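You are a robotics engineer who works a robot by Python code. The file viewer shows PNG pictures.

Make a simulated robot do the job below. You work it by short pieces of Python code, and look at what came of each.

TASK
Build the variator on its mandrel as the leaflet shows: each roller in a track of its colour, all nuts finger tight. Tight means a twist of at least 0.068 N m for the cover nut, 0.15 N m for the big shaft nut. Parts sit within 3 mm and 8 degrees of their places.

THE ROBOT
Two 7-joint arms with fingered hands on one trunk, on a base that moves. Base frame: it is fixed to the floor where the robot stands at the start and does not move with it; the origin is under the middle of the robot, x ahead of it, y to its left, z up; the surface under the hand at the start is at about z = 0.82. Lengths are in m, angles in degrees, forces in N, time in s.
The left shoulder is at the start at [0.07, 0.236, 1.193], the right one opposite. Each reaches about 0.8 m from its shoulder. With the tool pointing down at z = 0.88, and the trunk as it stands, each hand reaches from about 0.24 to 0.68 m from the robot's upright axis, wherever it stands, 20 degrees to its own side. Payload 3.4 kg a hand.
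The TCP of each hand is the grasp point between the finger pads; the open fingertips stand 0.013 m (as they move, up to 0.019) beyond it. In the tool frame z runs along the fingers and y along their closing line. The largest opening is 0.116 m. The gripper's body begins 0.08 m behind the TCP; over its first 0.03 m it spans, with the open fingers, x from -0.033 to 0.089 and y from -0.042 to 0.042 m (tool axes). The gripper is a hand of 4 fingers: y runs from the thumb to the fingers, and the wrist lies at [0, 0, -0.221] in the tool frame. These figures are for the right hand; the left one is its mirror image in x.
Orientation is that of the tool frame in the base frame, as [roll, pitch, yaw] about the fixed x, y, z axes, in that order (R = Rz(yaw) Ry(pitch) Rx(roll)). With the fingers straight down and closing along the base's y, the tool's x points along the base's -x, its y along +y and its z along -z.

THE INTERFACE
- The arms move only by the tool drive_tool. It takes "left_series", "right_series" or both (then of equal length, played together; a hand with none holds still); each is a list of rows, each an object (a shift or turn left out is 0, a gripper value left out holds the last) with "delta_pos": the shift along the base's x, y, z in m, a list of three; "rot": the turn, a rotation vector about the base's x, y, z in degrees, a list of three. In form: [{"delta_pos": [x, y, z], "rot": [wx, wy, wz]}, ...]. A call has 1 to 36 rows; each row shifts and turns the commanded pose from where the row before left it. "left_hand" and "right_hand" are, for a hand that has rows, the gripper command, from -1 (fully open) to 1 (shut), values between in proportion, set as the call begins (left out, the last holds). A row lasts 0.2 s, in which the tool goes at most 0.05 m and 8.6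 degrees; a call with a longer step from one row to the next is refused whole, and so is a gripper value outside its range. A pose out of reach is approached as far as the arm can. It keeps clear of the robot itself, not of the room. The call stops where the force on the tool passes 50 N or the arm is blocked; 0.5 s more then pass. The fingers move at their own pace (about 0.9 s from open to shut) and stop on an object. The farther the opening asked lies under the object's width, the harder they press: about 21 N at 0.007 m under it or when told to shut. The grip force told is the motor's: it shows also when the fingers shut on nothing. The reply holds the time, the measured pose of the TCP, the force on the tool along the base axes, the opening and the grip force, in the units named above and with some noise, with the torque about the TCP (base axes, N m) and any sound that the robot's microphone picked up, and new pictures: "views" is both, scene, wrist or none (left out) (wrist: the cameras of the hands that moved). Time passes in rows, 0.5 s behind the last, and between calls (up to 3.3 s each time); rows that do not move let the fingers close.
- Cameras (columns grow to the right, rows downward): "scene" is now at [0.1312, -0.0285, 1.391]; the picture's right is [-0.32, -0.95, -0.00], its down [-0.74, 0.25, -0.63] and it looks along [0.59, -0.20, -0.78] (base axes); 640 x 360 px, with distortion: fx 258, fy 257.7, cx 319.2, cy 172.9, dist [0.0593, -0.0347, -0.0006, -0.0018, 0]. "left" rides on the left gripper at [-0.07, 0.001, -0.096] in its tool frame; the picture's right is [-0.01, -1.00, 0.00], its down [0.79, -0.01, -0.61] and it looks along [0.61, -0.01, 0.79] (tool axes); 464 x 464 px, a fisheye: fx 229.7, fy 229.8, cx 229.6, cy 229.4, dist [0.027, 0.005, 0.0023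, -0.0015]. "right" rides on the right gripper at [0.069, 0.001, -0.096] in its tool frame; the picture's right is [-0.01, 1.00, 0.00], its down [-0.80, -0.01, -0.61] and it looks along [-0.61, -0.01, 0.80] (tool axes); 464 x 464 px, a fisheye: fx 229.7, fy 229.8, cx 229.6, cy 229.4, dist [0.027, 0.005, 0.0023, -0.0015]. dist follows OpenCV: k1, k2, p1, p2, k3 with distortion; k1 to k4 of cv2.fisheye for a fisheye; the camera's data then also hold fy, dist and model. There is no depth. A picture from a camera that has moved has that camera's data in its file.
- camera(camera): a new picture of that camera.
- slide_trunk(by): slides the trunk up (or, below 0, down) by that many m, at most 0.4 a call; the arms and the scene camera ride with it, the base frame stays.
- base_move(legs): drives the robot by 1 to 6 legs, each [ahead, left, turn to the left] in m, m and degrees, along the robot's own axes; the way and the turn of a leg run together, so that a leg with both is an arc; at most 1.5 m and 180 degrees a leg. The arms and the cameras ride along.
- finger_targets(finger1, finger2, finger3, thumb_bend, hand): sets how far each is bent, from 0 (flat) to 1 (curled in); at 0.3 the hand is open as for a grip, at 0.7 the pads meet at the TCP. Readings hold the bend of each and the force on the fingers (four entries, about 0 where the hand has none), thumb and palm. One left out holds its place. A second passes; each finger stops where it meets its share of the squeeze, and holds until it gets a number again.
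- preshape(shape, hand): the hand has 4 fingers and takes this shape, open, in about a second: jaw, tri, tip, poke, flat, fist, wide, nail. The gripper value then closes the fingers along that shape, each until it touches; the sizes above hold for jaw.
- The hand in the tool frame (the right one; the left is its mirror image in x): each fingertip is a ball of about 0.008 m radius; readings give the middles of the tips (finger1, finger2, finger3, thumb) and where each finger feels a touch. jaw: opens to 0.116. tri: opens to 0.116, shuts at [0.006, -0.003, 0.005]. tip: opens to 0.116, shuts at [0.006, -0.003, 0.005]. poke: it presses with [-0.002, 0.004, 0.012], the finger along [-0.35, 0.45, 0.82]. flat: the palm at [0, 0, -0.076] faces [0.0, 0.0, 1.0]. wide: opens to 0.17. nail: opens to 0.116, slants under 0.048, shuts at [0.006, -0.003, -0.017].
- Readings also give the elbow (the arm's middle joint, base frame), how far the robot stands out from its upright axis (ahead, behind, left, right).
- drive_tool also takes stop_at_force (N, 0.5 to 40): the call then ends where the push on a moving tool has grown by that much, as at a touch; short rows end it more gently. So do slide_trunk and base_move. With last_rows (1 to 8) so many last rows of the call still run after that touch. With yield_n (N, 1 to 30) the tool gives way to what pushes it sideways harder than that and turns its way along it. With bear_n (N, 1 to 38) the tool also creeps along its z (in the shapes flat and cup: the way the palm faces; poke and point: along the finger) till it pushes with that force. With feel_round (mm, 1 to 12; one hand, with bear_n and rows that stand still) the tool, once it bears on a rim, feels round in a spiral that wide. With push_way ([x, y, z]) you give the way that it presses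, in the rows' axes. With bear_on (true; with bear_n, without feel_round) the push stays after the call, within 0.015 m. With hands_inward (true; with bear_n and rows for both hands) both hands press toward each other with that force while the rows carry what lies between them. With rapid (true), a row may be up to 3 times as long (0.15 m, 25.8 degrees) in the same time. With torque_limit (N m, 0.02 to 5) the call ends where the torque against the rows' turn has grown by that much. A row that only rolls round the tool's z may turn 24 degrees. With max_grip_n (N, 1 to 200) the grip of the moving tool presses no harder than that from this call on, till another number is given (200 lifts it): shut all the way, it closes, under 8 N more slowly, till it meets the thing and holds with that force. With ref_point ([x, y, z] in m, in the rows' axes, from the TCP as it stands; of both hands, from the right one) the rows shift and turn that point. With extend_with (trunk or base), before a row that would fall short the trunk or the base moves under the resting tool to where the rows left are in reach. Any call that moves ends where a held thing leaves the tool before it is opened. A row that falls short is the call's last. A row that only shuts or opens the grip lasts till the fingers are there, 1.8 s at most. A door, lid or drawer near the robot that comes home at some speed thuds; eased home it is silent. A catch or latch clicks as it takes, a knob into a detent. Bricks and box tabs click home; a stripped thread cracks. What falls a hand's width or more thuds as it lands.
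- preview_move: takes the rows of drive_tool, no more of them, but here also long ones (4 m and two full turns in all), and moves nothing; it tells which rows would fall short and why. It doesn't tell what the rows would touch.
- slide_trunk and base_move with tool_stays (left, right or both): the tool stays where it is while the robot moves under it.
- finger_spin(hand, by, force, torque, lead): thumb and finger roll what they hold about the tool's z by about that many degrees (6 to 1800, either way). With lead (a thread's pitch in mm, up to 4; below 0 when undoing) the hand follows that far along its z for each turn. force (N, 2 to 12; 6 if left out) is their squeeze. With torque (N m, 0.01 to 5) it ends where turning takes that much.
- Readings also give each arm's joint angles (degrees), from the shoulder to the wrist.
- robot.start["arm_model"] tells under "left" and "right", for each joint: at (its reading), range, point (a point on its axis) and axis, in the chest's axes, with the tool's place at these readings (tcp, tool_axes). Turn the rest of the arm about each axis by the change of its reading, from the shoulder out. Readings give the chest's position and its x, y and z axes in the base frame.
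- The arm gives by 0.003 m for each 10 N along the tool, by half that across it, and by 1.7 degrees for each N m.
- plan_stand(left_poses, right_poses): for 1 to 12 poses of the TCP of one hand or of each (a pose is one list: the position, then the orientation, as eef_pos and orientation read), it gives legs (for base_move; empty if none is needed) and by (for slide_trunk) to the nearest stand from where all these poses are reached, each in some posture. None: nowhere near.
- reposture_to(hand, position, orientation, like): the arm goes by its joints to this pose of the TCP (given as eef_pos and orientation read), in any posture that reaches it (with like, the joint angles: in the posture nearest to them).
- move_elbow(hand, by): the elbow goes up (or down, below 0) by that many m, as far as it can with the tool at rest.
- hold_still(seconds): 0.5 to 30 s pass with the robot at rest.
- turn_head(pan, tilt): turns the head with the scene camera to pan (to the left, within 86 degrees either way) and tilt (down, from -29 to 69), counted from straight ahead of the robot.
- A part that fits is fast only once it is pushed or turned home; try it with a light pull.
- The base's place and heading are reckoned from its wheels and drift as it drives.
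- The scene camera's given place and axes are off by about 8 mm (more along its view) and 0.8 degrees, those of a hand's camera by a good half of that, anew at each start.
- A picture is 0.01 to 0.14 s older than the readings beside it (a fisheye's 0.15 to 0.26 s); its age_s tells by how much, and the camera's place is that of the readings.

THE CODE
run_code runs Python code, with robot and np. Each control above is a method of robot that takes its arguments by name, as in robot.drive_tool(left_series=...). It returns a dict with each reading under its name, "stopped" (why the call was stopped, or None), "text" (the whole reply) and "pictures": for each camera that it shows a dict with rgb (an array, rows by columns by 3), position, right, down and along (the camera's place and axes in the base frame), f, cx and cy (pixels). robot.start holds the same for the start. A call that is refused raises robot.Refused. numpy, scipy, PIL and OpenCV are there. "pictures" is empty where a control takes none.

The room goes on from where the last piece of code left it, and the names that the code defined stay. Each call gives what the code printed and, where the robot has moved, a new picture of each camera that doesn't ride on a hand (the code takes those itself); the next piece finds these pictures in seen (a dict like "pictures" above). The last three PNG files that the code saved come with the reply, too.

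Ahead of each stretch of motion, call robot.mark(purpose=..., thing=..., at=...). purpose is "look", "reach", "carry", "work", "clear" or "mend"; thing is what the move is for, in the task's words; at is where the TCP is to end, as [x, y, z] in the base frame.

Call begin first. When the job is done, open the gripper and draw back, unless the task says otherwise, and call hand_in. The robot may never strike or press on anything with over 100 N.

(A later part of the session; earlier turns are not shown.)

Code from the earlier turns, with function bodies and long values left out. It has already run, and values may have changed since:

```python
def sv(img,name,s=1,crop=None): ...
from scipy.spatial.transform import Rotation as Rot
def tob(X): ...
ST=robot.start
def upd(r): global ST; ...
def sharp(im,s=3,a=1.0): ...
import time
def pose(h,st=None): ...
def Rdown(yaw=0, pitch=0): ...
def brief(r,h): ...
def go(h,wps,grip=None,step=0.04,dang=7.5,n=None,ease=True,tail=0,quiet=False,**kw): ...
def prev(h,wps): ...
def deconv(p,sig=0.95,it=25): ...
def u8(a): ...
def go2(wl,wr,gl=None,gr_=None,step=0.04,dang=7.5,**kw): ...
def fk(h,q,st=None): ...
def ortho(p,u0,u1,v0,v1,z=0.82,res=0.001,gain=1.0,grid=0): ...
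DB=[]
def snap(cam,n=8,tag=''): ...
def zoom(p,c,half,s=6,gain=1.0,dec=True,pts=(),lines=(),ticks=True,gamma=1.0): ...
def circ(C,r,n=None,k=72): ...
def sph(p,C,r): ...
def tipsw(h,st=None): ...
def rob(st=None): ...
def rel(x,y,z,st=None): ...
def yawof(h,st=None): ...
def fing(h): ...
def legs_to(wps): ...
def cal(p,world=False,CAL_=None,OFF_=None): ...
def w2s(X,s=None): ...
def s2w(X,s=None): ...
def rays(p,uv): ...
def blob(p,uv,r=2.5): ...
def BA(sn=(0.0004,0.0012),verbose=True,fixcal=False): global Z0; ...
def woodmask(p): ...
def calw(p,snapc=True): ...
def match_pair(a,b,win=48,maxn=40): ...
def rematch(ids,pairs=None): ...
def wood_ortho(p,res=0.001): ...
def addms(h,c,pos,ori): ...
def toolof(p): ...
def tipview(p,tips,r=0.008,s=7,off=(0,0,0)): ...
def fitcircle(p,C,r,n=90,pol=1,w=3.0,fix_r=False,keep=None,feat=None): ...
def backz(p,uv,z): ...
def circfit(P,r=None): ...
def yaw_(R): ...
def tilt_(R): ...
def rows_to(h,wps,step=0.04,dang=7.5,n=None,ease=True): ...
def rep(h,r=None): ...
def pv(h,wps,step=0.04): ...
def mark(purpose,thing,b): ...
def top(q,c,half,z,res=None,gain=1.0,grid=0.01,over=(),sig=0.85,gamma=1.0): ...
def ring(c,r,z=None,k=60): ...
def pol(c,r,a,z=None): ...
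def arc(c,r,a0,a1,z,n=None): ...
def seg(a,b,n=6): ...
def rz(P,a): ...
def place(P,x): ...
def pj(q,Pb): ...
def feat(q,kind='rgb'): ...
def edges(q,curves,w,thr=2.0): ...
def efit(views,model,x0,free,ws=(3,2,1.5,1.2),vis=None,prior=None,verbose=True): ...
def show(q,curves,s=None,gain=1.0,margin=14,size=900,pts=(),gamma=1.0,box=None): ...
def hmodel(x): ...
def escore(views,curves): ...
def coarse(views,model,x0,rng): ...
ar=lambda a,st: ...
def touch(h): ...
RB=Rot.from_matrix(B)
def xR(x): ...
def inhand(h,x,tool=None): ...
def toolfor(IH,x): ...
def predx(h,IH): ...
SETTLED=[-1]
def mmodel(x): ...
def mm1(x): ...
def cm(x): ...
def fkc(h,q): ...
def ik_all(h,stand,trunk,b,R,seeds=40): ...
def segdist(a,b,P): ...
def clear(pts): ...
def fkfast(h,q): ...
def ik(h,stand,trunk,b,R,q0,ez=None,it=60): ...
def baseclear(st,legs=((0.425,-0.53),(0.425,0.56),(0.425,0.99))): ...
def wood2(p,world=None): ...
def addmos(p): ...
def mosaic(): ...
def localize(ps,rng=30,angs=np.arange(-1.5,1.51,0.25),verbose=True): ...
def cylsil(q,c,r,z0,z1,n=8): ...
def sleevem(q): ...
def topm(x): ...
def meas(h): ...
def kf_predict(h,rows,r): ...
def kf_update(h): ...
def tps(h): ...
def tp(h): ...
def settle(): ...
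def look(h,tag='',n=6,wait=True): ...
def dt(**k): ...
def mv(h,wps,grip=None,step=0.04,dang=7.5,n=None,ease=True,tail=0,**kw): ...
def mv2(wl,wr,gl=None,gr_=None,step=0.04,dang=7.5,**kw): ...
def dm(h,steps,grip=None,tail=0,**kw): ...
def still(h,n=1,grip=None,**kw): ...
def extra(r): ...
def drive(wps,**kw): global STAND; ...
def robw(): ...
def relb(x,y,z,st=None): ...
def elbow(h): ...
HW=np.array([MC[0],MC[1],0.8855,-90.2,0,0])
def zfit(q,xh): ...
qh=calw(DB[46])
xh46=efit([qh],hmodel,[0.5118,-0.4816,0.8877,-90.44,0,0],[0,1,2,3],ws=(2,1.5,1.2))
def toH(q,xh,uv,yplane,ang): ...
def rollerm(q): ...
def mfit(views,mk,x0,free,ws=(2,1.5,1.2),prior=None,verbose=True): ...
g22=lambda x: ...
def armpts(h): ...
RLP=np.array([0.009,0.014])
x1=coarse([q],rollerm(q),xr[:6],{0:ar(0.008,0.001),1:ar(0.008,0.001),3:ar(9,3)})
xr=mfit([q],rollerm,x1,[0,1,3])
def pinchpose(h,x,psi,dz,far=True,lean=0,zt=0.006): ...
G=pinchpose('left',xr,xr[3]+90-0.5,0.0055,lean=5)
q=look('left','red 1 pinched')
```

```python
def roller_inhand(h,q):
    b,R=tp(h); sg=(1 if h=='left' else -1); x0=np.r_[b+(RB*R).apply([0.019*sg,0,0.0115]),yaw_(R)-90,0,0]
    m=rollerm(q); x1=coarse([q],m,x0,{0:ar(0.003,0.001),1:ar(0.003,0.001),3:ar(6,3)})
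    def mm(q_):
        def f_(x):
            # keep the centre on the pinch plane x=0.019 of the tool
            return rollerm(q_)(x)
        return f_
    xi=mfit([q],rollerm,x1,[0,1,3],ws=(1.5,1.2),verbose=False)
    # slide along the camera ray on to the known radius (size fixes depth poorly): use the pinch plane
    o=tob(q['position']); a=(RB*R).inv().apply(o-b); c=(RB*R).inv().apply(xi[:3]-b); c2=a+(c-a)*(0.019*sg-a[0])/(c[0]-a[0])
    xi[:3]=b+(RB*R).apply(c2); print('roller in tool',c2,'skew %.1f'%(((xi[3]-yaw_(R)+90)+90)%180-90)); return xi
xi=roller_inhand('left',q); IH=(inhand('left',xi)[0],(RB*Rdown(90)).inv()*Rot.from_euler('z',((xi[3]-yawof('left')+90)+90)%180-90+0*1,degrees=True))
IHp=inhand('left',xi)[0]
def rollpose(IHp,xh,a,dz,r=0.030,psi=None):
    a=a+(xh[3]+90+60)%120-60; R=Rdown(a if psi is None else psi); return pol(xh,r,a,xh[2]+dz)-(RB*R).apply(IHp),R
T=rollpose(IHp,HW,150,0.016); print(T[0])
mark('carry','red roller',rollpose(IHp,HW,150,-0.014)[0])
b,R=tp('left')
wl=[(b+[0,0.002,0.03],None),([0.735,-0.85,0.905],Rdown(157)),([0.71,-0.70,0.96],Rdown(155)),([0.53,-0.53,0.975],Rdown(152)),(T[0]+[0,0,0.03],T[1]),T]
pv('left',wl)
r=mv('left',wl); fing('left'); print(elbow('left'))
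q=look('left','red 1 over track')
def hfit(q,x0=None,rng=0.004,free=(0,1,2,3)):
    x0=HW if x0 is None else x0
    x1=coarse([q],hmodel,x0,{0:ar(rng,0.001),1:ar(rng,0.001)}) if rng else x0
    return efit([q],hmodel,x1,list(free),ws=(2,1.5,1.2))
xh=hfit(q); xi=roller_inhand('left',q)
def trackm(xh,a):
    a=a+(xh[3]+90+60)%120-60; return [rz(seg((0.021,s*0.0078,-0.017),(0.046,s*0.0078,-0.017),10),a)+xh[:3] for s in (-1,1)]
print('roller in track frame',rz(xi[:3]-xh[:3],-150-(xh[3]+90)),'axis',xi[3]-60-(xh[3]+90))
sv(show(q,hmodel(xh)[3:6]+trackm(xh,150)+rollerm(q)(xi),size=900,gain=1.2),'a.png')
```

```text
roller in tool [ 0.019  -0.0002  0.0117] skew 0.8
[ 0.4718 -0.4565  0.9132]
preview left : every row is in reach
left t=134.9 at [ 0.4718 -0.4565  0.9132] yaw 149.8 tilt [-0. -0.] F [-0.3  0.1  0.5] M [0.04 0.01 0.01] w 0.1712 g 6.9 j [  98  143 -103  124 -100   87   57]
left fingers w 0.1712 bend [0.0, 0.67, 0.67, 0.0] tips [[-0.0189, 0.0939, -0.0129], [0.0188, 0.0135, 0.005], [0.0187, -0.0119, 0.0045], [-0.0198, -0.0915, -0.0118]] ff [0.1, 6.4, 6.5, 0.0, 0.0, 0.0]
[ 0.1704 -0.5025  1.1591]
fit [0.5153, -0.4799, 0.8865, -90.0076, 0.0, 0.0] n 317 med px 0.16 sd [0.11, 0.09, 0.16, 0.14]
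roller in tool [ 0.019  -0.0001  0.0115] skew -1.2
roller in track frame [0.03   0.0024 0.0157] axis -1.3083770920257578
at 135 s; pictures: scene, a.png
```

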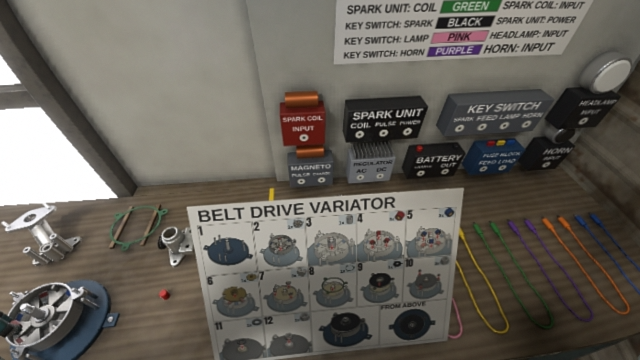

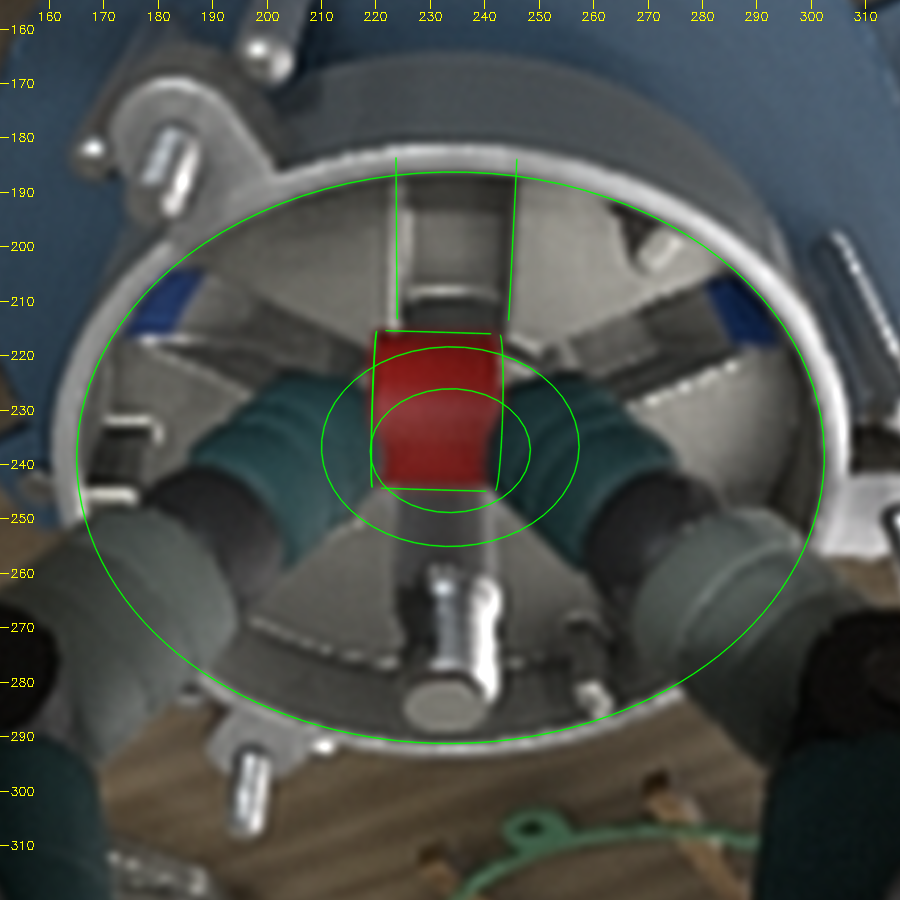

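```python
def roller_down(h,xi,xh,a,r=0.030,dz=-0.0135,skew=None):
    aa=a+(xh[3]+90+60)%120-60; d=pol(xh,r,aa,xh[2]+dz)-xi[:3]
    sk=((xi[3]-(aa-90))+90)%180-90 if skew is None else skew
    b,R=tp(h); rot=-0.6*sk; arm=xi[:3]-b; d=d-(rz(arm,rot)-arm)
    return dm(h,[([d[0],d[1],d[2]*0.35],rot,2),([0,0,d[2]*0.65],0,4)],stop_at_force=2.5)
r=roller_down('left',xi,xh,150)
q=look('left','red 1 in track'); xh2=hfit(q,xh,0.002); xi2=roller_inhand('left',q); print('roller in track frame',rz(xi2[:3]-xh2[:3],-150-(xh2[3]+90))); touch('left')
sv(show(q,trackm(xh2,150)+rollerm(q)(xi2),size=700,gain=1.3,margin=30),'a.png')
```

```text
left t=137.3 at [ 0.472  -0.454   0.8894] yaw 150.5 tilt [-0.1 -0.2] F [ 0.2 -0.6  0.5] M [ 0.01 -0.02 -0.02] w 0.1712 g 3.4 j [  91  140 -106  122  -99   77   58] STOP: stopped in row 6 (left hand): the force on the tool changed by as much as was asked; the commanded pose now lies on the row's line, as far along as the tool got
fit [0.5148, -0.4795, 0.8862, -89.8431, 0.0, 0.0] n 331 med px 0.19 sd [0.1, 0.08, 0.15, 0.12]
roller in tool [ 0.019  -0.0018  0.0113] skew 5.1
roller in track frame [ 0.0308 -0.0027 -0.0082]
touch [None, [0.0188, 0.0068, 0.0054], [0.0189, -0.0081, 0.0056], None] meanF [-0.25 -0.48  1.81]
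at 138 s; pictures: scene, a.png
```

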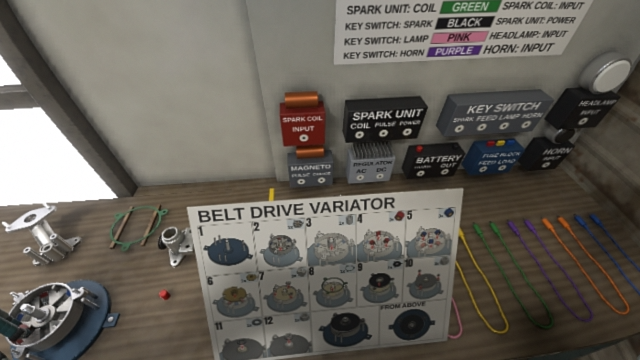

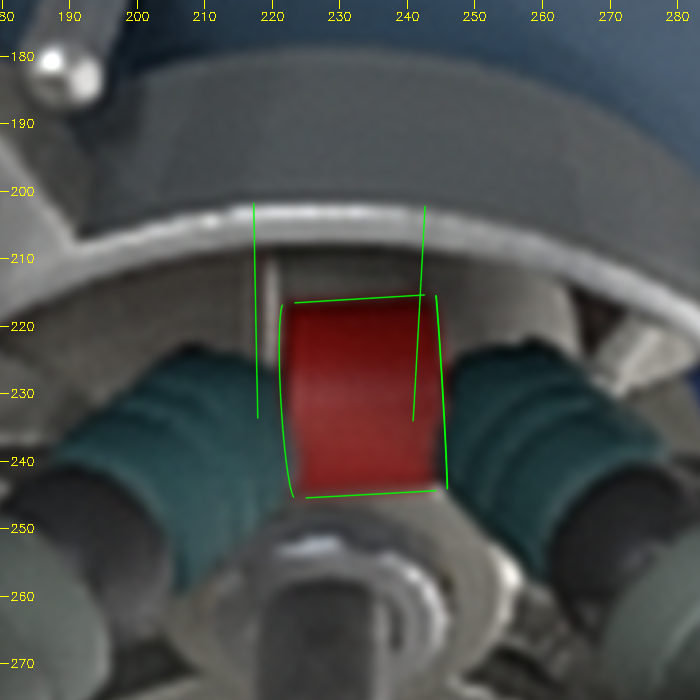

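```python
def tang(a,d): return rz([0,d,0],a)
r=dm('left',[([0,0,0.0015],0,1),(tang(150,0.0018),0,1)]); 
q=look('left','red 1 in track'); fing('left'); xh2=hfit(q,xh,0.002); xi2=roller_inhand('left',q); print('roller in track frame',rz(xi2[:3]-xh2[:3],-150-(xh2[3]+90))); touch('left')
sv(show(q,trackm(xh2,150)+rollerm(q)(xi2),size=700,gain=1.5,margin=14),'a.png')
```

```text
left t=138.6 at [ 0.4711 -0.4556  0.8909] yaw 150.5 tilt [-0.1 -0.2] F [0.1 1.4 0.2] M [ 0.01 -0.02 -0.04] w 0.1712 g 6.1 j [  90  141 -106  122  -98   77   58]
left fingers w 0.1712 bend [0.0, 0.68, 0.65, 0.0] tips [[-0.0189, 0.0939, -0.0129], [0.0192, 0.0107, 0.0043], [0.0195, -0.0145, 0.0056], [-0.0198, -0.0915, -0.0118]] ff [0.1, 5.8, 5.9, 0.0, 0.0, 0.0]
fit [0.5148, -0.48, 0.8868, -89.9923, 0.0, 0.0] n 328 med px 0.16 sd [0.1, 0.08, 0.13, 0.12]
roller in tool [ 0.019  -0.0016  0.0115] skew 1.4
roller in track frame [ 0.0311 -0.0015 -0.0077]
touch [None, [0.019, 0.0063, 0.005], [0.0187, -0.0086, 0.0063], None] meanF [0.12 0.38 0.04]
at 139 s; pictures: scene, a.png
```

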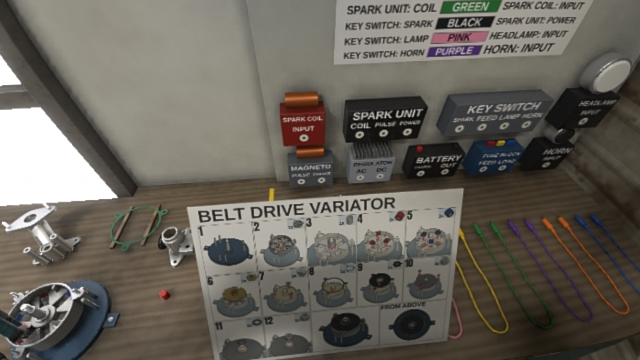

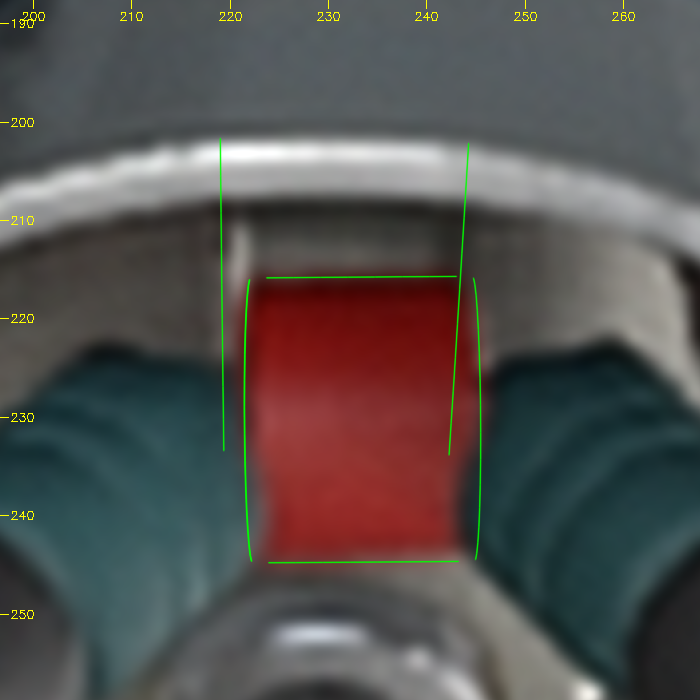

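```python
r=dm('left',[(tang(150,0.0016)+rz([-0.0008,0,0],150),-0.7,1),([0,0,0],0,1),([0,0,-0.006],0,3)],stop_at_force=2.5)
q=look('left','red 1 in track'); fing('left'); xh2=hfit(q,xh,0.002); xi2=roller_inhand('left',q); print('roller in track frame',rz(xi2[:3]-xh2[:3],-150-(xh2[3]+90))); touch('left')
sv(show(q,trackm(xh2,150)+rollerm(q)(xi2),size=700,gain=1.5,margin=14),'a.png')
```

```text
left t=140.7 at [ 0.4708 -0.457   0.8881] yaw 150.0 tilt [-0.2 -0.2] F [0.8 0.  1.1] M [-0.06 -0.02  0.02] w 0.1712 g 4.1 j [  90  141 -106  122  -98   77   58] STOP: stopped in row 5 (left hand): the force on the tool changed by as much as was asked; the commanded pose now lies on the row's line, as far along as the tool got
left fingers w 0.1712 bend [0.0, 0.65, 0.69, 0.0] tips [[-0.0189, 0.0939, -0.0129], [0.0201, 0.0146, 0.0056], [0.0188, -0.0099, 0.0041], [-0.0198, -0.0915, -0.0118]] ff [0.0, 4.9, 5.2, 0.0, 0.0, 0.0]
fit [0.515, -0.4794, 0.886, -89.8114, 0.0, 0.0] n 331 med px 0.26 sd [0.12, 0.09, 0.16, 0.12]
roller in tool [0.019  0.0021 0.0103] skew -1.1
roller in track frame [ 0.0306  0.0048 -0.0083]
touch [None, [0.0187, 0.0083, 0.0054], [0.019, -0.005, 0.0044], None] meanF [-0.12  0.13  1.32]
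at 141 s; pictures: scene, a.png
```

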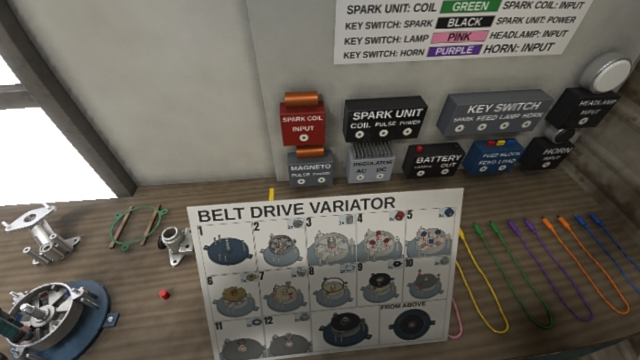

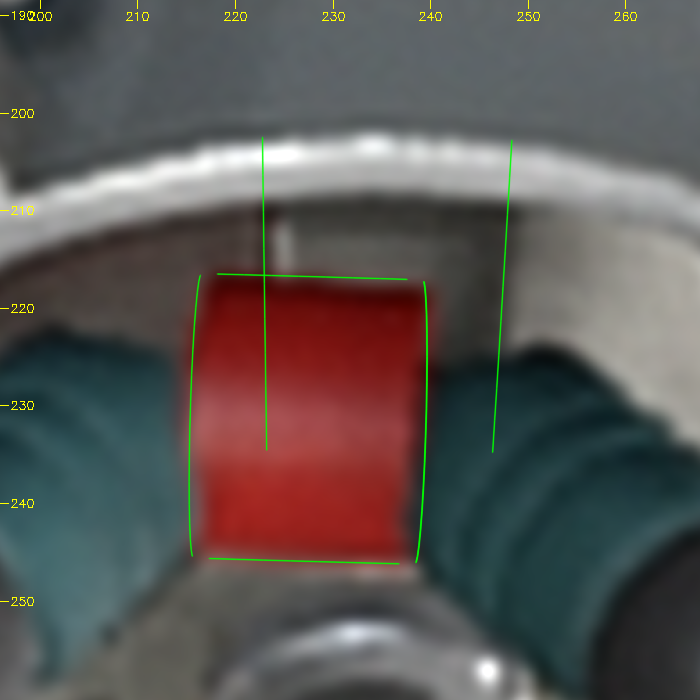

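```python
r=dm('left',[([0,0,0.003],0,1),(tang(150,-0.0027)+[0,0,0.007],0,1)])
r=upd(robot.finger_targets(finger2=0.668,finger3=0.668,hand='left')); fing('left')
r=dm('left',[([0,0,-0.0065],0,2)],tail=2); SETTLED[0]=ST['t']
q=look('left','red 1 in track'); fing('left'); xh2=hfit(q,xh,0.002); xi2=roller_inhand('left',q); print('roller in track frame',rz(xi2[:3]-xh2[:3],-150-(xh2[3]+90))); touch('left')
sv(show(q,trackm(xh2,150)+rollerm(q)(xi2),size=700,gain=1.5,margin=14),'a.png')
```

```text
left t=142.2 at [ 0.4721 -0.4546  0.8981] yaw 150.0 tilt [-0.2 -0.2] F [-0.5 -0.9 -0.6] M [-0.    0.01 -0.03] w 0.1712 g 5.5 j [  90  141 -104  122  -97   78   58]
left fingers w 0.1712 bend [0.0, 0.66, 0.66, 0.0] tips [[-0.0189, 0.0939, -0.0129], [0.0183, 0.014, 0.0039], [0.0188, -0.0152, 0.0034], [-0.0198, -0.0915, -0.0118]] ff [0.1, 0.0, 0.1, 0.0, 0.0, 0.1]
left t=144.1 at [ 0.4721 -0.4546  0.8916] yaw 150.0 tilt [-0.2 -0.2] F [ 0.4 -0.6 -0.3] M [-0.04 -0.01 -0.04] w 0.1712 g 0.0 j [  90  140 -105  122  -98   77   58]
left fingers w 0.1712 bend [0.0, 0.66, 0.66, 0.0] tips [[-0.0189, 0.0939, -0.0129], [0.0183, 0.014, 0.0039], [0.0188, -0.0141, 0.0031], [-0.0198, -0.0915, -0.0118]] ff [0.0, 0.0, 0.0, 0.0, 0.1, 0.0]
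fit [0.5137, -0.4799, 0.8861, -89.9567, 0.0, 0.0] n 329 med px 0.26 sd [0.1, 0.09, 0.15, 0.14]
roller in tool [ 0.019  -0.0005  0.0095] skew 6.9
roller in track frame [ 0.0288 -0.0011 -0.0031]
touch None meanF [ 0.07 -0.25 -0.63]
at 144 s; pictures: scene, a.png
```

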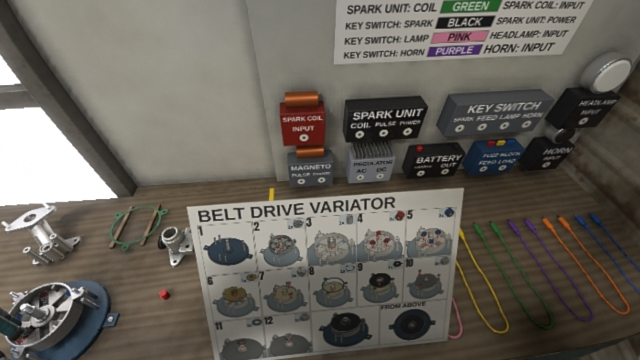

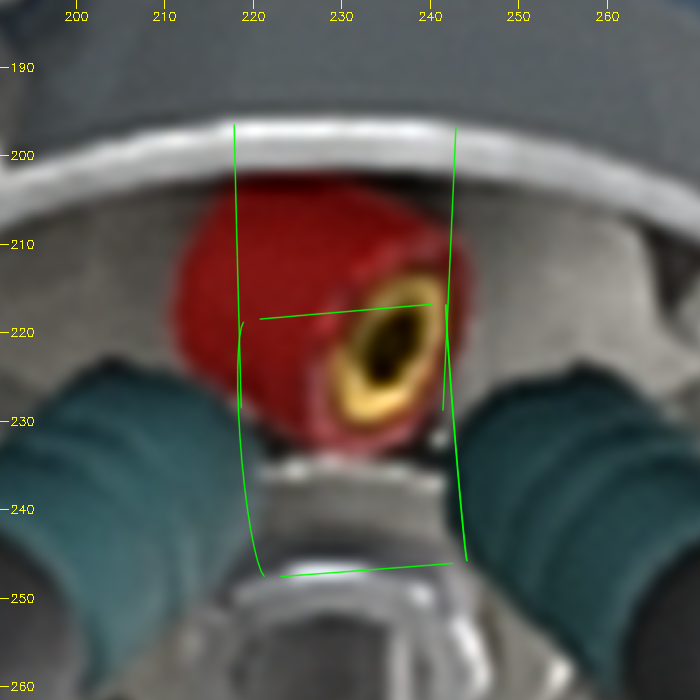

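```python
def wedgem(q):
    def m(x):
        # x: centre, yaw of axis, pitch of axis (x[4]); end face rings included
        R=Rot.from_euler('z',x[3],degrees=True)*Rot.from_euler('y',-x[4],degrees=True); r,l=RLP
        o=R.inv().apply(tob(q['position'])-np.array(x[:3])); a=np.arctan2(o[2],o[1]); wv=np.arccos(r/np.hypot(o[1],o[2])); L=[]; s0=np.sign(o[0])
        for s in (-1,1): L.append(seg([-l/2+0.001,r*np.cos(a+s*wv),r*np.sin(a+s*wv)],[l/2-0.001,r*np.cos(a+s*wv),r*np.sin(a+s*wv)],8))
        t=np.linspace(a-wv+0.15,a+wv-0.15,16); L.append(np.c_[np.full(16,-s0*l/2),r*np.cos(t),r*np.sin(t)])
        t=np.linspace(0,2*np.pi,30)
        for rr in (r,0.0058,0.0032): L.append(np.c_[np.full(30,s0*l/2),rr*np.cos(t),rr*np.sin(t)])
        return [R.apply(P)+np.array(x[:3]) for P in L]
    return m
c0=pol(xh2,0.029,150,xh2[2]-0.0135)
x1=coarse([q],wedgem(q),np.r_[c0,60,40,0],{0:ar(0.003,0.001),1:ar(0.003,0.001),4:ar(12,4)})
xw=mfit([q],wedgem,x1,[0,1,3,4]); print(rz(xw[:3]-xh2[:3],-150))
sv(show(q,wedgem(q)(xw),size=700,gain=1.5,margin=10),'a.png')
try:
    import mujoco; print('mujoco',mujoco.__version__)
except Exception as e: print(e)
try:
    import numba; print('numba')
except Exception as e: print(e)
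```

```text
fit [0.4849, -0.4653, 0.8726, 61.9931, 39.035, 0.0] n 116 med px 0.25 sd [0.16, 0.16, 1.41, 1.29]
[ 0.0322  0.0018 -0.0135]
mujoco 3.10.0
No module named 'numba'
at 144 s; pictures: a.png
```

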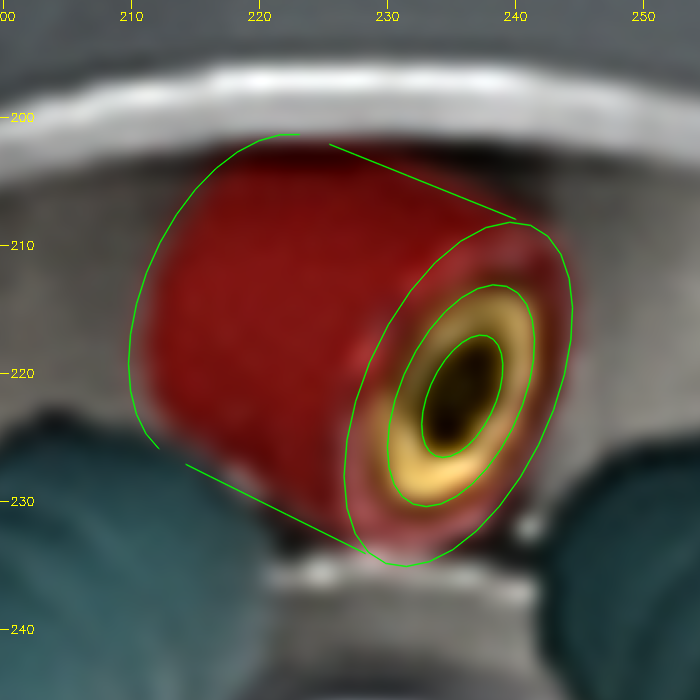

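```python
import mujoco
def toy(path,mu=0.4,muf=1.0,dx=0.0,gap=0.0156,k=600,th=39):
    g2=gap/2
    xml=f'''<mujoco><option timestep="0.0005" cone="elliptic" impratio="5"/><default><geom solref="0.004 1" condim="4" friction="{mu} 0.0005 0.0001"/></default><worldbody>
    <geom type="box" size="0.03 0.015 0.01" pos="0 {g2+0.015} -0.01"/><geom type="box" size="0.03 0.015 0.01" pos="0 {-g2-0.015} -0.01"/><geom type="box" size="0.03 0.015 0.005" pos="0 0 -0.0155"/>
    <geom type="box" size="0.003 0.01 0.01" pos="-0.016 0 -0.006"/><geom type="box" size="0.012 0.008 0.002" pos="0.0122 0 -0.0053" euler="0 -35 0"/>
    <body name="r" pos="0 -0.0018 0.0040" euler="{th} 0 0"><freejoint/><geom type="cylinder" size="0.009 0.007" euler="90 0 0" mass="0.012"/></body>
    <body name="f"><joint name="x" type="slide" axis="1 0 0" damping="8"/><joint name="y" type="slide" axis="0 1 0" damping="8"/><joint name="z" type="slide" axis="0 0 1" damping="8"/><geom type="sphere" size="0.0078" mass="0.03" priority="1" friction="{muf} 0.002 0.0001"/></body>
    </worldbody><actuator><position joint="x" kp="2000"/><position joint="y" kp="{k}"/><position joint="z" kp="{k}"/></actuator></mujoco>'''
    m=mujoco.MjModel.from_xml_string(xml); d=mujoco.MjData(m); P=np.array([[dx*1000,y,z] for y,z in path])*0.001; d.qpos[7:]=P[0]; d.ctrl[:]=P[0]
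    ang=lambda:np.degrees(np.arcsin(d.xmat[1].reshape(3,3)[2,1]))
    for _ in range(300): mujoco.mj_step(m,d)
    a0=ang(); fm=0
    for a,b in zip(P[:-1],P[1:]):
        n=int(np.linalg.norm(b-a)/0.015/0.0005)+1
        for i in range(n): d.ctrl[:]=a+(b-a)*i/n; mujoco.mj_step(m,d); fm=max(fm,np.linalg.norm(d.actuator_force))
    for _ in range(600): mujoco.mj_step(m,d)
    ok=abs(ang())<12 and d.qpos[2]<0.001
    return ('IN ' if ok else '%3d'%ang())+'/%.0fN'%fm
paths={'down12':[(12,22),(12,8),(14,22)],'down14':[(14,22),(14,8),(16,22)],'down10':[(10,22),(10,8),(12,22)],'down7':[(7,24),(7,8),(9,24)],'down4':[(4,26),(4,10),(4,26)],
'right-in':[(22,9),(11,9),(18,22)],'diag':[(18,17),(11,8),(16,22)],
'left17':[(-22,17),(-8,17),(-12,28)],'left15':[(-22,15),(-10,15),(-16,28)],'left19':[(-22,19),(-3,19),(-5,28)],'left13':[(-24,13),(-13,13),(-18,28)],'left10':[(-25,10),(-14,10),(-20,28)],
'top-drag':[(-3,28),(-3,20),(4,17),(4,28)],'top-drag2':[(0,28),(0,19),(7,14),(7,28)]}
for nm,pa in paths.items(): print(nm.ljust(10),[toy(pa,mu,muf) for mu in (0.2,0.4,0.7) for muf in (0.6,1.2)])
```

```text
down12     [' 41/1N', ' 41/1N', ' 39/1N', ' 39/1N', ' 39/1N', ' 39/1N']
down14     [' 40/0N', ' 40/0N', ' 39/0N', ' 39/0N', ' 39/0N', ' 39/0N']
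down10     [' 42/2N', ' 41/2N', ' 39/2N', ' 39/2N', ' 39/2N', ' 39/2N']
down7      [' 43/3N', ' 44/3N', ' 40/3N', ' 40/3N', ' 39/3N', ' 39/3N']
down4      [' 47/4N', ' 47/4N', ' 42/4N', ' 42/4N', ' 42/4N', ' 42/4N']
right-in   [' 42/1N', ' 43/1N', ' 39/1N', ' 38/1N', ' 39/1N', ' 39/1N']
diag       [' 42/1N', ' 43/1N', ' 39/1N', ' 39/1N', ' 39/1N', ' 39/1N']
left17     [' 45/2N', ' 46/2N', ' 42/2N', ' 42/2N', ' 42/2N', ' 42/2N']
left15     [' 51/2N', ' 52/2N', ' 42/2N', ' 44/2N', ' 42/2N', ' 42/2N']
left19     [' 44/2N', ' 44/2N', ' 42/2N', ' 42/2N', ' 42/2N', ' 42/2N']
left13     [' 53/1N', ' 54/1N', ' 47/1N', ' 52/1N', ' 41/2N', ' 43/2N']
left10     [' 56/1N', ' 52/1N', ' 58/2N', ' 58/2N', ' 45/3N', ' 44/3N']
top-drag   [' 51/3N', ' 43/4N', ' 43/3N', ' 40/4N', ' 41/3N', ' 40/4N']
top-drag2  [' 49/2N', ' 44/3N', ' 44/2N', ' 41/3N', ' 41/2N', ' 41/3N']
at 144 s; pictures: none, as the robot has not moved
```

```python
def toy2(script,mu=0.4,muf=1.0,gap=0.0156,k=600,kz=1000,th=39,trace=False):
    g2=gap/2
    fb=lambda n:f'<body name="{n}"><joint name="{n}x" type="slide" axis="1 0 0" damping="8"/><joint name="{n}y" type="slide" axis="0 1 0" damping="8"/><joint name="{n}z" type="slide" axis="0 0 1" damping="8"/><geom type="sphere" size="0.0078" mass="0.03" priority="1" friction="{muf} 0.002 0.0001" contype="2" conaffinity="1"/></body>'
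    ac=lambda n:f'<position joint="{n}x" kp="2000"/><position joint="{n}y" kp="{k}"/><position joint="{n}z" kp="{kz}"/>'
    xml=f'''<mujoco><option timestep="0.0005" cone="elliptic" impratio="5"/><default><geom solref="0.004 1" condim="4" friction="{mu} 0.0005 0.0001"/></default><worldbody>
    <geom type="box" size="0.03 0.015 0.01" pos="0 {g2+0.015} -0.01"/><geom type="box" size="0.03 0.015 0.01" pos="0 {-g2-0.015} -0.01"/><geom type="box" size="0.03 0.015 0.005" pos="0 0 -0.0155"/>
    <geom type="box" size="0.003 0.01 0.01" pos="-0.016 0 -0.006"/><geom type="box" size="0.012 0.008 0.002" pos="0.0122 0 -0.0053" euler="0 -35 0"/><geom type="box" size="0.002 0.03 0.02" pos="0.0225 0 -0.003"/>
    <body name="r" pos="0 -0.0018 0.0040" euler="{th} 0 0"><freejoint/><geom type="cylinder" size="0.009 0.007" euler="90 0 0" mass="0.012"/></body>{fb('a')}{fb('b')}
    </worldbody><actuator>{ac('a')}{ac('b')}</actuator></mujoco>'''
    m=mujoco.MjModel.from_xml_string(xml); d=mujoco.MjData(m); P=np.array([[x,yl,z,x,yr,z] for x,yl,yr,z in script])*0.001; d.qpos[7:]=P[0]; d.ctrl[:]=P[0]
    ang=lambda:np.degrees(np.arcsin(d.xmat[1].reshape(3,3)[2,1]))
    for _ in range(300): mujoco.mj_step(m,d)
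    for a,b in zip(P[:-1],P[1:]):
        n=int(np.abs(b-a).max()/0.02/0.0005)+1
        for i in range(n): d.ctrl[:]=a+(b-a)*i/n; mujoco.mj_step(m,d)
        if trace: print(np.round(d.qpos[:3]*1e3,1),round(ang()))
    for _ in range(600): mujoco.mj_step(m,d)
    return 'a%3d y%5.1f z%5.1f'%(ang(),d.qpos[1]*1e3,d.qpos[2]*1e3)
for h in (8.5,10,12,14,16):
    for c in (-2,2):
        sc=[(0,-26+c,26+c,h),(0,-6+c,6+c,h),(0,-6+c,6+c,h+12)]
        print('pinch',h,c,[toy2(sc,mu,muf) for mu in (0.3,0.6) for muf in (0.7,1.0,1.5)])
for sc in ([(-3,-3,40,26),(-3,-3,40,19),(10,-3,40,22),(10,-3,40,35)],[(-10,-2,40,26),(-10,-2,40,16),(2,-2,40,18),(-5,-2,40,30)]):
    print('roll out',[toy2(sc,mu,muf) for mu in (0.3,0.6) for muf in (0.7,1.0,1.5)])
```

```text
pinch 8.5 -2 ['a 42 y -1.1 z  4.0', 'a 44 y -0.8 z  4.1', 'a 43 y -0.5 z  8.1', 'a 42 y -1.1 z  4.0', 'a 41 y -1.3 z  3.9', 'a 42 y -0.4 z  8.3']
pinch 8.5 2 ['a 40 y  2.0 z  6.8', 'a 42 y  2.7 z  7.4', 'a 46 y  3.2 z  8.8', 'a  0 y  2.0 z 18.2', 'a  0 y  2.0 z 16.7', 'a  0 y  2.0 z 16.7']
pinch 10 -2 ['a 47 y -1.2 z  3.5', 'a 49 y -1.1 z  3.5', 'a 44 y -0.6 z  8.5', 'a 44 y -1.5 z  3.5', 'a 47 y -1.2 z  3.5', 'a 44 y -0.6 z  8.4']
pinch 10 2 ['a 37 y  1.8 z  6.7', 'a 41 y  2.6 z  7.4', 'a 46 y  3.3 z  9.2', 'a 32 y  0.8 z  6.2', 'a 39 y  2.3 z  7.1', 'a 45 y  3.3 z  8.7']
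pinch 12 -2 ['a 48 y -1.2 z  3.5', 'a 49 y -1.1 z  3.5', 'a 44 y -0.7 z  9.8', 'a 42 y -1.6 z  3.6', 'a 47 y -1.3 z  3.5', 'a 44 y -0.7 z  9.7']
pinch 12 2 ['a 53 y -0.8 z  3.5', 'a 49 y -1.1 z  3.5', 'a 46 y  3.3 z 10.4', 'a 48 y -1.2 z  3.5', 'a 40 y  1.6 z  6.5', 'a 44 y  3.3 z  9.6']
pinch 14 -2 ['a 47 y -1.2 z  3.5', 'a 48 y -1.1 z  3.5', 'a 44 y -0.7 z 11.1', 'a 41 y -1.7 z  3.6', 'a 44 y -1.4 z  3.5', 'a 44 y -0.7 z 11.0']
pinch 14 2 ['a 52 y -0.8 z  3.5', 'a 51 y -0.9 z  3.5', 'a 45 y  3.3 z 11.5', 'a 46 y -1.3 z  3.5', 'a 57 y -0.6 z  3.6', 'a 44 y  3.3 z 11.0']
pinch 16 -2 ['a 41 y -1.7 z  3.6', 'a 48 y -1.2 z  3.5', 'a 43 y -0.8 z 12.5', 'a 40 y -1.7 z  3.7', 'a 42 y -1.6 z  3.6', 'a 43 y -0.8 z 12.5']
pinch 16 2 ['a 48 y -1.2 z  3.5', 'a 52 y -0.8 z  3.5', 'a 44 y  3.3 z 12.7', 'a 44 y -1.5 z  3.5', 'a 52 y -0.8 z  3.5', 'a 43 y  3.2 z 12.4']
roll out ['a 42 y -1.6 z  3.6', 'a 41 y -1.6 z  3.6', 'a 36 y -2.0 z  3.9', 'a 39 y -1.8 z  3.7', 'a 40 y -1.7 z  3.7', 'a 39 y -1.8 z  3.7']
roll out ['a 43 y -1.5 z  3.6', 'a 42 y -1.6 z  3.6', 'a 43 y -1.6 z  3.6', 'a 37 y -2.0 z  3.9', 'a 37 y -1.9 z  3.9', 'a 38 y -1.9 z  3.8']
at 144 s; pictures: none, as the robot has not moved
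```

```python
t0=time.time(); ens=[(mu,muf) for mu in (0.25,0.45,0.7) for muf in (0.8,1.1,1.5)]
def parse(s): a=s.replace('a',' ').replace('y',' ').replace('z',' ').split(); return float(a[0]),float(a[1]),float(a[2])
out=[]
for h in (8.2,9.5):
  for c in (1,3,5,8):
    for sq in (6,2):
      for up in (0,4):
        sc=[(0,-28+c,28+c,h),(0,-19+c,19+c,h),(0,-sq+c,sq+c,h+up),(0,-sq+c,sq+c,h+14)]
        R_=[parse(toy2(sc,mu,muf)) for mu,muf in ens]; good=sum(abs(a)<10 and z>12 for a,y,z in R_); held=sum(z>13 for a,y,z in R_)
        out.append((good,held,h,c,sq,up,[(int(a),int(z)) for a,y,z in R_]))
for o in sorted(out,reverse=True)[:14]: print(o)
print(time.time()-t0)
```

```text
(9, 9, 9.5, 8, 6, 4, [(0, 19), (0, 18), (0, 19), (0, 19), (0, 18), (0, 18), (0, 19), (0, 17), (0, 17)])
(9, 9, 9.5, 8, 6, 0, [(0, 21), (0, 21), (0, 20), (0, 22), (0, 21), (0, 20), (0, 18), (0, 18), (0, 18)])
(9, 9, 9.5, 8, 2, 4, [(0, 20), (0, 19), (0, 19), (0, 20), (0, 19), (0, 18), (0, 19), (0, 18), (0, 18)])
(9, 9, 9.5, 8, 2, 0, [(0, 22), (0, 22), (0, 21), (0, 22), (0, 21), (0, 21), (0, 20), (0, 20), (0, 20)])
(9, 9, 8.2, 8, 6, 4, [(0, 21), (0, 21), (0, 20), (0, 22), (0, 21), (0, 21), (0, 21), (0, 21), (0, 20)])
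(9, 9, 8.2, 8, 6, 0, [(0, 22), (0, 22), (0, 22), (0, 23), (0, 22), (0, 22), (0, 23), (0, 23), (0, 22)])
(9, 9, 8.2, 8, 2, 4, [(0, 21), (0, 21), (0, 21), (0, 22), (0, 21), (0, 21), (0, 23), (0, 21), (0, 20)])
(9, 9, 8.2, 8, 2, 0, [(0, 22), (0, 22), (0, 22), (0, 23), (0, 22), (0, 22), (0, 23), (0, 23), (0, 22)])
(9, 9, 8.2, 5, 6, 4, [(0, 18), (0, 18), (0, 19), (0, 20), (0, 19), (0, 18), (0, 20), (0, 20), (0, 18)])
(9, 9, 8.2, 5, 6, 0, [(0, 21), (0, 20), (0, 20), (0, 22), (0, 21), (0, 20), (0, 22), (0, 21), (0, 20)])
(9, 9, 8.2, 5, 2, 4, [(0, 19), (0, 19), (0, 19), (0, 20), (0, 19), (0, 19), (0, 21), (0, 20), (0, 19)])
(9, 9, 8.2, 5, 2, 0, [(0, 22), (0, 21), (0, 21), (0, 22), (0, 21), (0, 21), (0, 22), (0, 22), (0, 21)])
(6, 6, 9.5, 5, 6, 4, [(36, 9), (44, 11), (44, 11), (0, 16), (1, 16), (1, 16), (0, 16), (0, 16), (0, 16)])
(6, 6, 9.5, 5, 2, 4, [(32, 7), (39, 9), (39, 9), (0, 17), (0, 17), (0, 17), (0, 17), (0, 17), (0, 17)])
66.55380463600159
at 144 s; pictures: none, as the robot has not moved
```

```python
for nm,uv,a in (('ribL top',(155,206),120),('ribR top',(306.5,206.5),0),('ribL foot',(164.5,194),120),('ribR foot',(298,191.5),0)):
    print(nm,[np.round(toH(qh,xh46,uv,w_,a),4) for w_ in (-0.0015,0,0.0015)])
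out=[]
for h in (8.5,10):
  for yr in (17,19,21):
    for x in (0,-2.5):
      for yl in (-2,2):
        sc=[(x,-22,yr,h),(x,yl,yr,h),(x,yl,yr-5,h),(x,yl,yr-5,h+14)]
        R_=[parse(toy2(sc,mu,muf)) for mu,muf in ens]; good=sum(abs(a)<10 and z>12 for a,y,z in R_)
        out.append((good,h,yr,x,yl,[(int(a),int(y),int(z)) for a,y,z in R_]))
for o in sorted(out,reverse=True): print(o)
print(toy2([(0,-22,19,9),(0,-18,19,9),(0,-14,19,9),(0,-10,19,9),(0,-6,19,9),(0,-2,19,9),(0,2,19,9),(0,2,14,9),(0,2,14,22)],0.45,1.1,trace=True))
```

```text
ribL top [array([ 0.0452, -0.0015, -0.0009]), array([ 0.0453,  0.    , -0.0029]), array([ 0.0454,  0.0015, -0.005 ])]
ribR top [array([ 0.045 , -0.0015, -0.0049]), array([ 0.045 ,  0.    , -0.0029]), array([ 0.0449,  0.0015, -0.0008])]
ribL foot [array([ 0.0436, -0.0015, -0.0149]), array([ 0.0436,  0.    , -0.0173]), array([ 0.0437,  0.0015, -0.0196])]
ribR foot [array([ 0.0446, -0.0015, -0.0221]), array([ 0.0445,  0.    , -0.0196]), array([ 0.0444,  0.0015, -0.0172])]
(9, 8.5, 21, 0, 2, [(0, 9, 22), (0, 9, 22), (0, 9, 22), (0, 9, 23), (0, 9, 22), (0, 9, 22), (0, 9, 22), (0, 9, 22), (0, 9, 22)])
(9, 8.5, 21, 0, -2, [(0, 7, 22), (0, 7, 22), (0, 7, 22), (0, 7, 22), (0, 7, 22), (0, 7, 22), (0, 7, 23), (0, 7, 22), (0, 7, 22)])
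(9, 8.5, 21, -2.5, 2, [(0, 9, 25), (0, 9, 21), (0, 9, 19), (0, 9, 22), (0, 9, 22), (0, 9, 21), (0, 9, 22), (0, 9, 22), (0, 9, 21)])
(9, 8.5, 21, -2.5, -2, [(0, 7, 25), (1, 6, 21), (0, 6, 19), (0, 7, 22), (0, 7, 21), (0, 7, 21), (0, 7, 22), (0, 7, 22), (0, 7, 21)])
(9, 8.5, 19, 0, 2, [(0, 8, 22), (0, 8, 22), (0, 8, 22), (0, 8, 22), (0, 8, 22), (0, 8, 22), (0, 8, 22), (0, 8, 22), (0, 8, 22)])
(9, 8.5, 19, 0, -2, [(0, 6, 22), (0, 6, 22), (0, 6, 21), (0, 6, 22), (0, 6, 22), (0, 6, 22), (0, 6, 22), (0, 6, 22), (0, 6, 22)])
(9, 8.5, 19, -2.5, 2, [(0, 8, 22), (0, 8, 22), (0, 8, 21), (0, 8, 22), (0, 8, 22), (0, 8, 21), (0, 8, 22), (0, 8, 22), (0, 8, 21)])
(9, 8.5, 19, -2.5, -2, [(0, 6, 22), (0, 6, 21), (0, 6, 20), (0, 6, 22), (0, 6, 21), (0, 6, 20), (0, 6, 22), (0, 6, 22), (0, 6, 21)])
(9, 8.5, 17, 0, 2, [(0, 7, 22), (0, 7, 22), (0, 7, 22), (0, 7, 22), (0, 7, 22), (0, 7, 22), (0, 7, 22), (0, 7, 22), (0, 7, 22)])
(9, 8.5, 17, 0, -2, [(0, 5, 22), (0, 5, 22), (0, 5, 21), (0, 5, 22), (0, 5, 22), (0, 5, 21), (0, 5, 22), (0, 5, 22), (0, 5, 21)])
(9, 8.5, 17, -2.5, 2, [(0, 7, 22), (0, 7, 22), (0, 7, 21), (0, 7, 22), (0, 7, 22), (0, 7, 21), (0, 7, 22), (0, 7, 22), (0, 7, 21)])
(9, 8.5, 17, -2.5, -2, [(0, 5, 22), (0, 5, 21), (0, 5, 20), (0, 5, 22), (0, 5, 21), (0, 5, 20), (0, 5, 22), (0, 5, 21), (0, 5, 20)])
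(0, 10, 21, 0, 2, [(27, 8, 10), (45, 10, 11), (45, 10, 11), (18, 6, 9), (28, 8, 10), (30, 8, 10), (11, 5, 8), (11, 5, 8), (11, 5, 8)])
(0, 10, 21, 0, -2, [(30, 7, 10), (45, 8, 11), (45, 8, 12), (21, 6, 9), (31, 7, 10), (35, 7, 11), (11, 5, 8), (11, 5, 8), (11, 5, 8)])
(0, 10, 21, -2.5, 2, [(17, 4, 8), (36, 10, 11), (45, 9, 11), (16, 6, 9), (30, 8, 11), (43, 10, 11), (8, 5, 8), (8, 5, 8), (8, 5, 8)])
(0, 10, 21, -2.5, -2, [(53, 0, 3), (0, 0, -1), (46, 5, 12), (36, 2, 7), (33, 4, 8), (35, 7, 10), (10, 4, 8), (11, 4, 8), (11, 4, 8)])
(0, 10, 19, 0, 2, [(28, 6, 9), (48, 9, 11), (46, 9, 11), (22, 5, 8), (32, 7, 10), (35, 7, 10), (16, 4, 8), (15, 4, 8), (28, 6, 9)])
(0, 10, 19, 0, -2, [(31, 5, 9), (44, 7, 11), (45, 7, 11), (24, 4, 8), (38, 6, 10), (42, 7, 11), (17, 4, 8), (20, 4, 8), (33, 6, 9)])
(0, 10, 19, -2.5, 2, [(48, -1, 3), (39, 9, 11), (42, 9, 11), (20, 5, 8), (32, 8, 10), (42, 9, 11), (14, 4, 8), (14, 4, 8), (29, 7, 10)])
(0, 10, 19, -2.5, -2, [(49, -1, 3), (41, 7, 11), (43, 7, 11), (35, 3, 7), (36, 6, 10), (42, 7, 11), (35, 1, 6), (35, 1, 6), (32, 4, 8)])
(0, 10, 17, 0, 2, [(29, 5, 8), (34, 6, 10), (46, 8, 11), (25, 4, 8), (35, 6, 10), (37, 6, 10), (20, 3, 8), (30, 5, 9), (33, 6, 9)])
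(0, 10, 17, 0, -2, [(32, 4, 8), (42, 6, 10), (46, 6, 11), (27, 3, 8), (41, 5, 10), (42, 6, 10), (22, 3, 7), (36, 5, 9), (40, 5, 10)])
(0, 10, 17, -2.5, 2, [(49, -1, 3), (39, 8, 11), (41, 8, 11), (24, 5, 8), (33, 7, 10), (42, 8, 11), (18, 4, 8), (31, 6, 9), (34, 6, 10)])
(0, 10, 17, -2.5, -2, [(50, -1, 3), (44, -1, 3), (44, 6, 11), (35, 2, 7), (39, 5, 10), (42, 6, 10), (34, 1, 6), (33, 4, 8), (40, 6, 10)])
[ 0.  -0.7  4.4] 43
[0.  0.4 5.3] 44
[0.  1.1 5.9] 40
[0.  2.4 6.9] 33
[0.  7.6 9. ] 8
[ 0.  10.   9.1] 2
[0.  8.2 9. ] 2
[ 0.   8.  21.6] 0
a  0 y  8.0 z 21.7
at 144 s; pictures: none, as the robot has not moved
```

```python
import inspect
q=look('left',wait=False); fing('left'); rep('left')
sv(q['rgb'],'a.png',2)
sv(show(q,wedgem(q)(xw)+trackm(xh2,150),margin=30),'b.png')
```

```text
left fingers w 0.1712 bend [0.0, 0.66, 0.66, 0.0] tips [[-0.0189, 0.0939, -0.0129], [0.0183, 0.014, 0.0039], [0.0188, -0.0141, 0.0031], [-0.0198, -0.0915, -0.0118]] ff [0.0, 0.0, 0.0, 0.0, 0.1, 0.0]
left t=144.1 at [ 0.4726 -0.4554  0.8925] yaw 149.9 tilt [-0.2 -0.2] F [ 0.4 -0.6 -0.3] M [-0.04 -0.01 -0.04] w 0.1712 g 0.0 j [  90  140 -105  122  -98   77   58]
at 144 s; pictures: a.png, b.png
```

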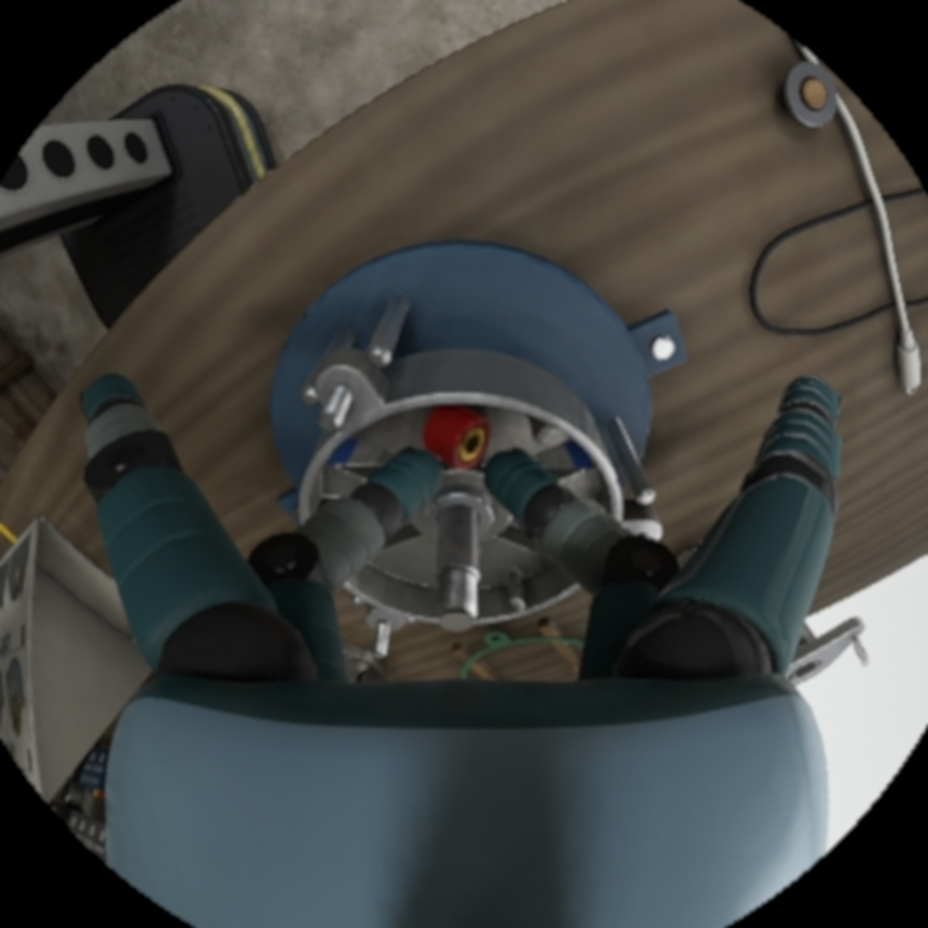

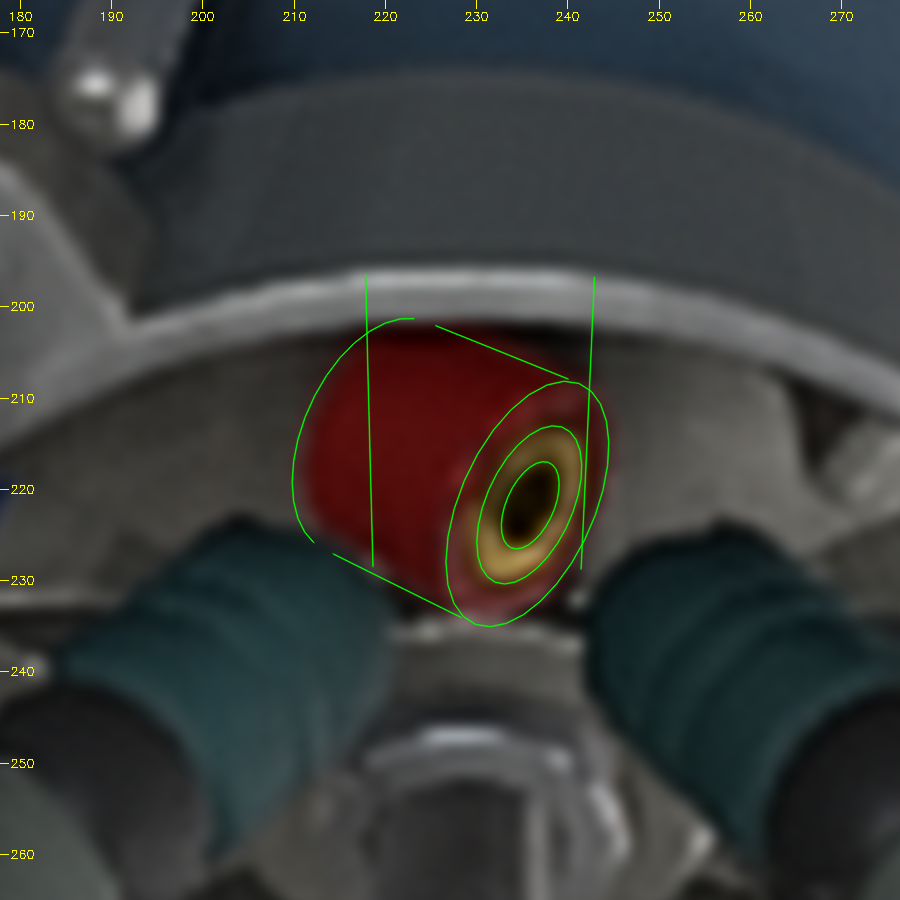

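```python
seen_=set()
for p in DB:
    s=p['st']
    for h in ('left','right'):
        if h+'_bend' in s:
            k=(h,s[h+'_shape'],tuple(np.round(s[h+'_bend'],2)))
            if k in seen_: continue
            seen_.add(k); print(p['id'],k,np.round(np.array(s[h+'_fingertips'])*1e3,1).tolist(),s[h+'_finger forces'])
print([k for k in ST.keys()])
```

```text
Traceback (most recent call last):
  File "code92", line 4, in <module>
    s=p['st']
      ~^^^^^^
KeyError: 'st'
at 144 s; pictures: none, as the robot has not moved
```

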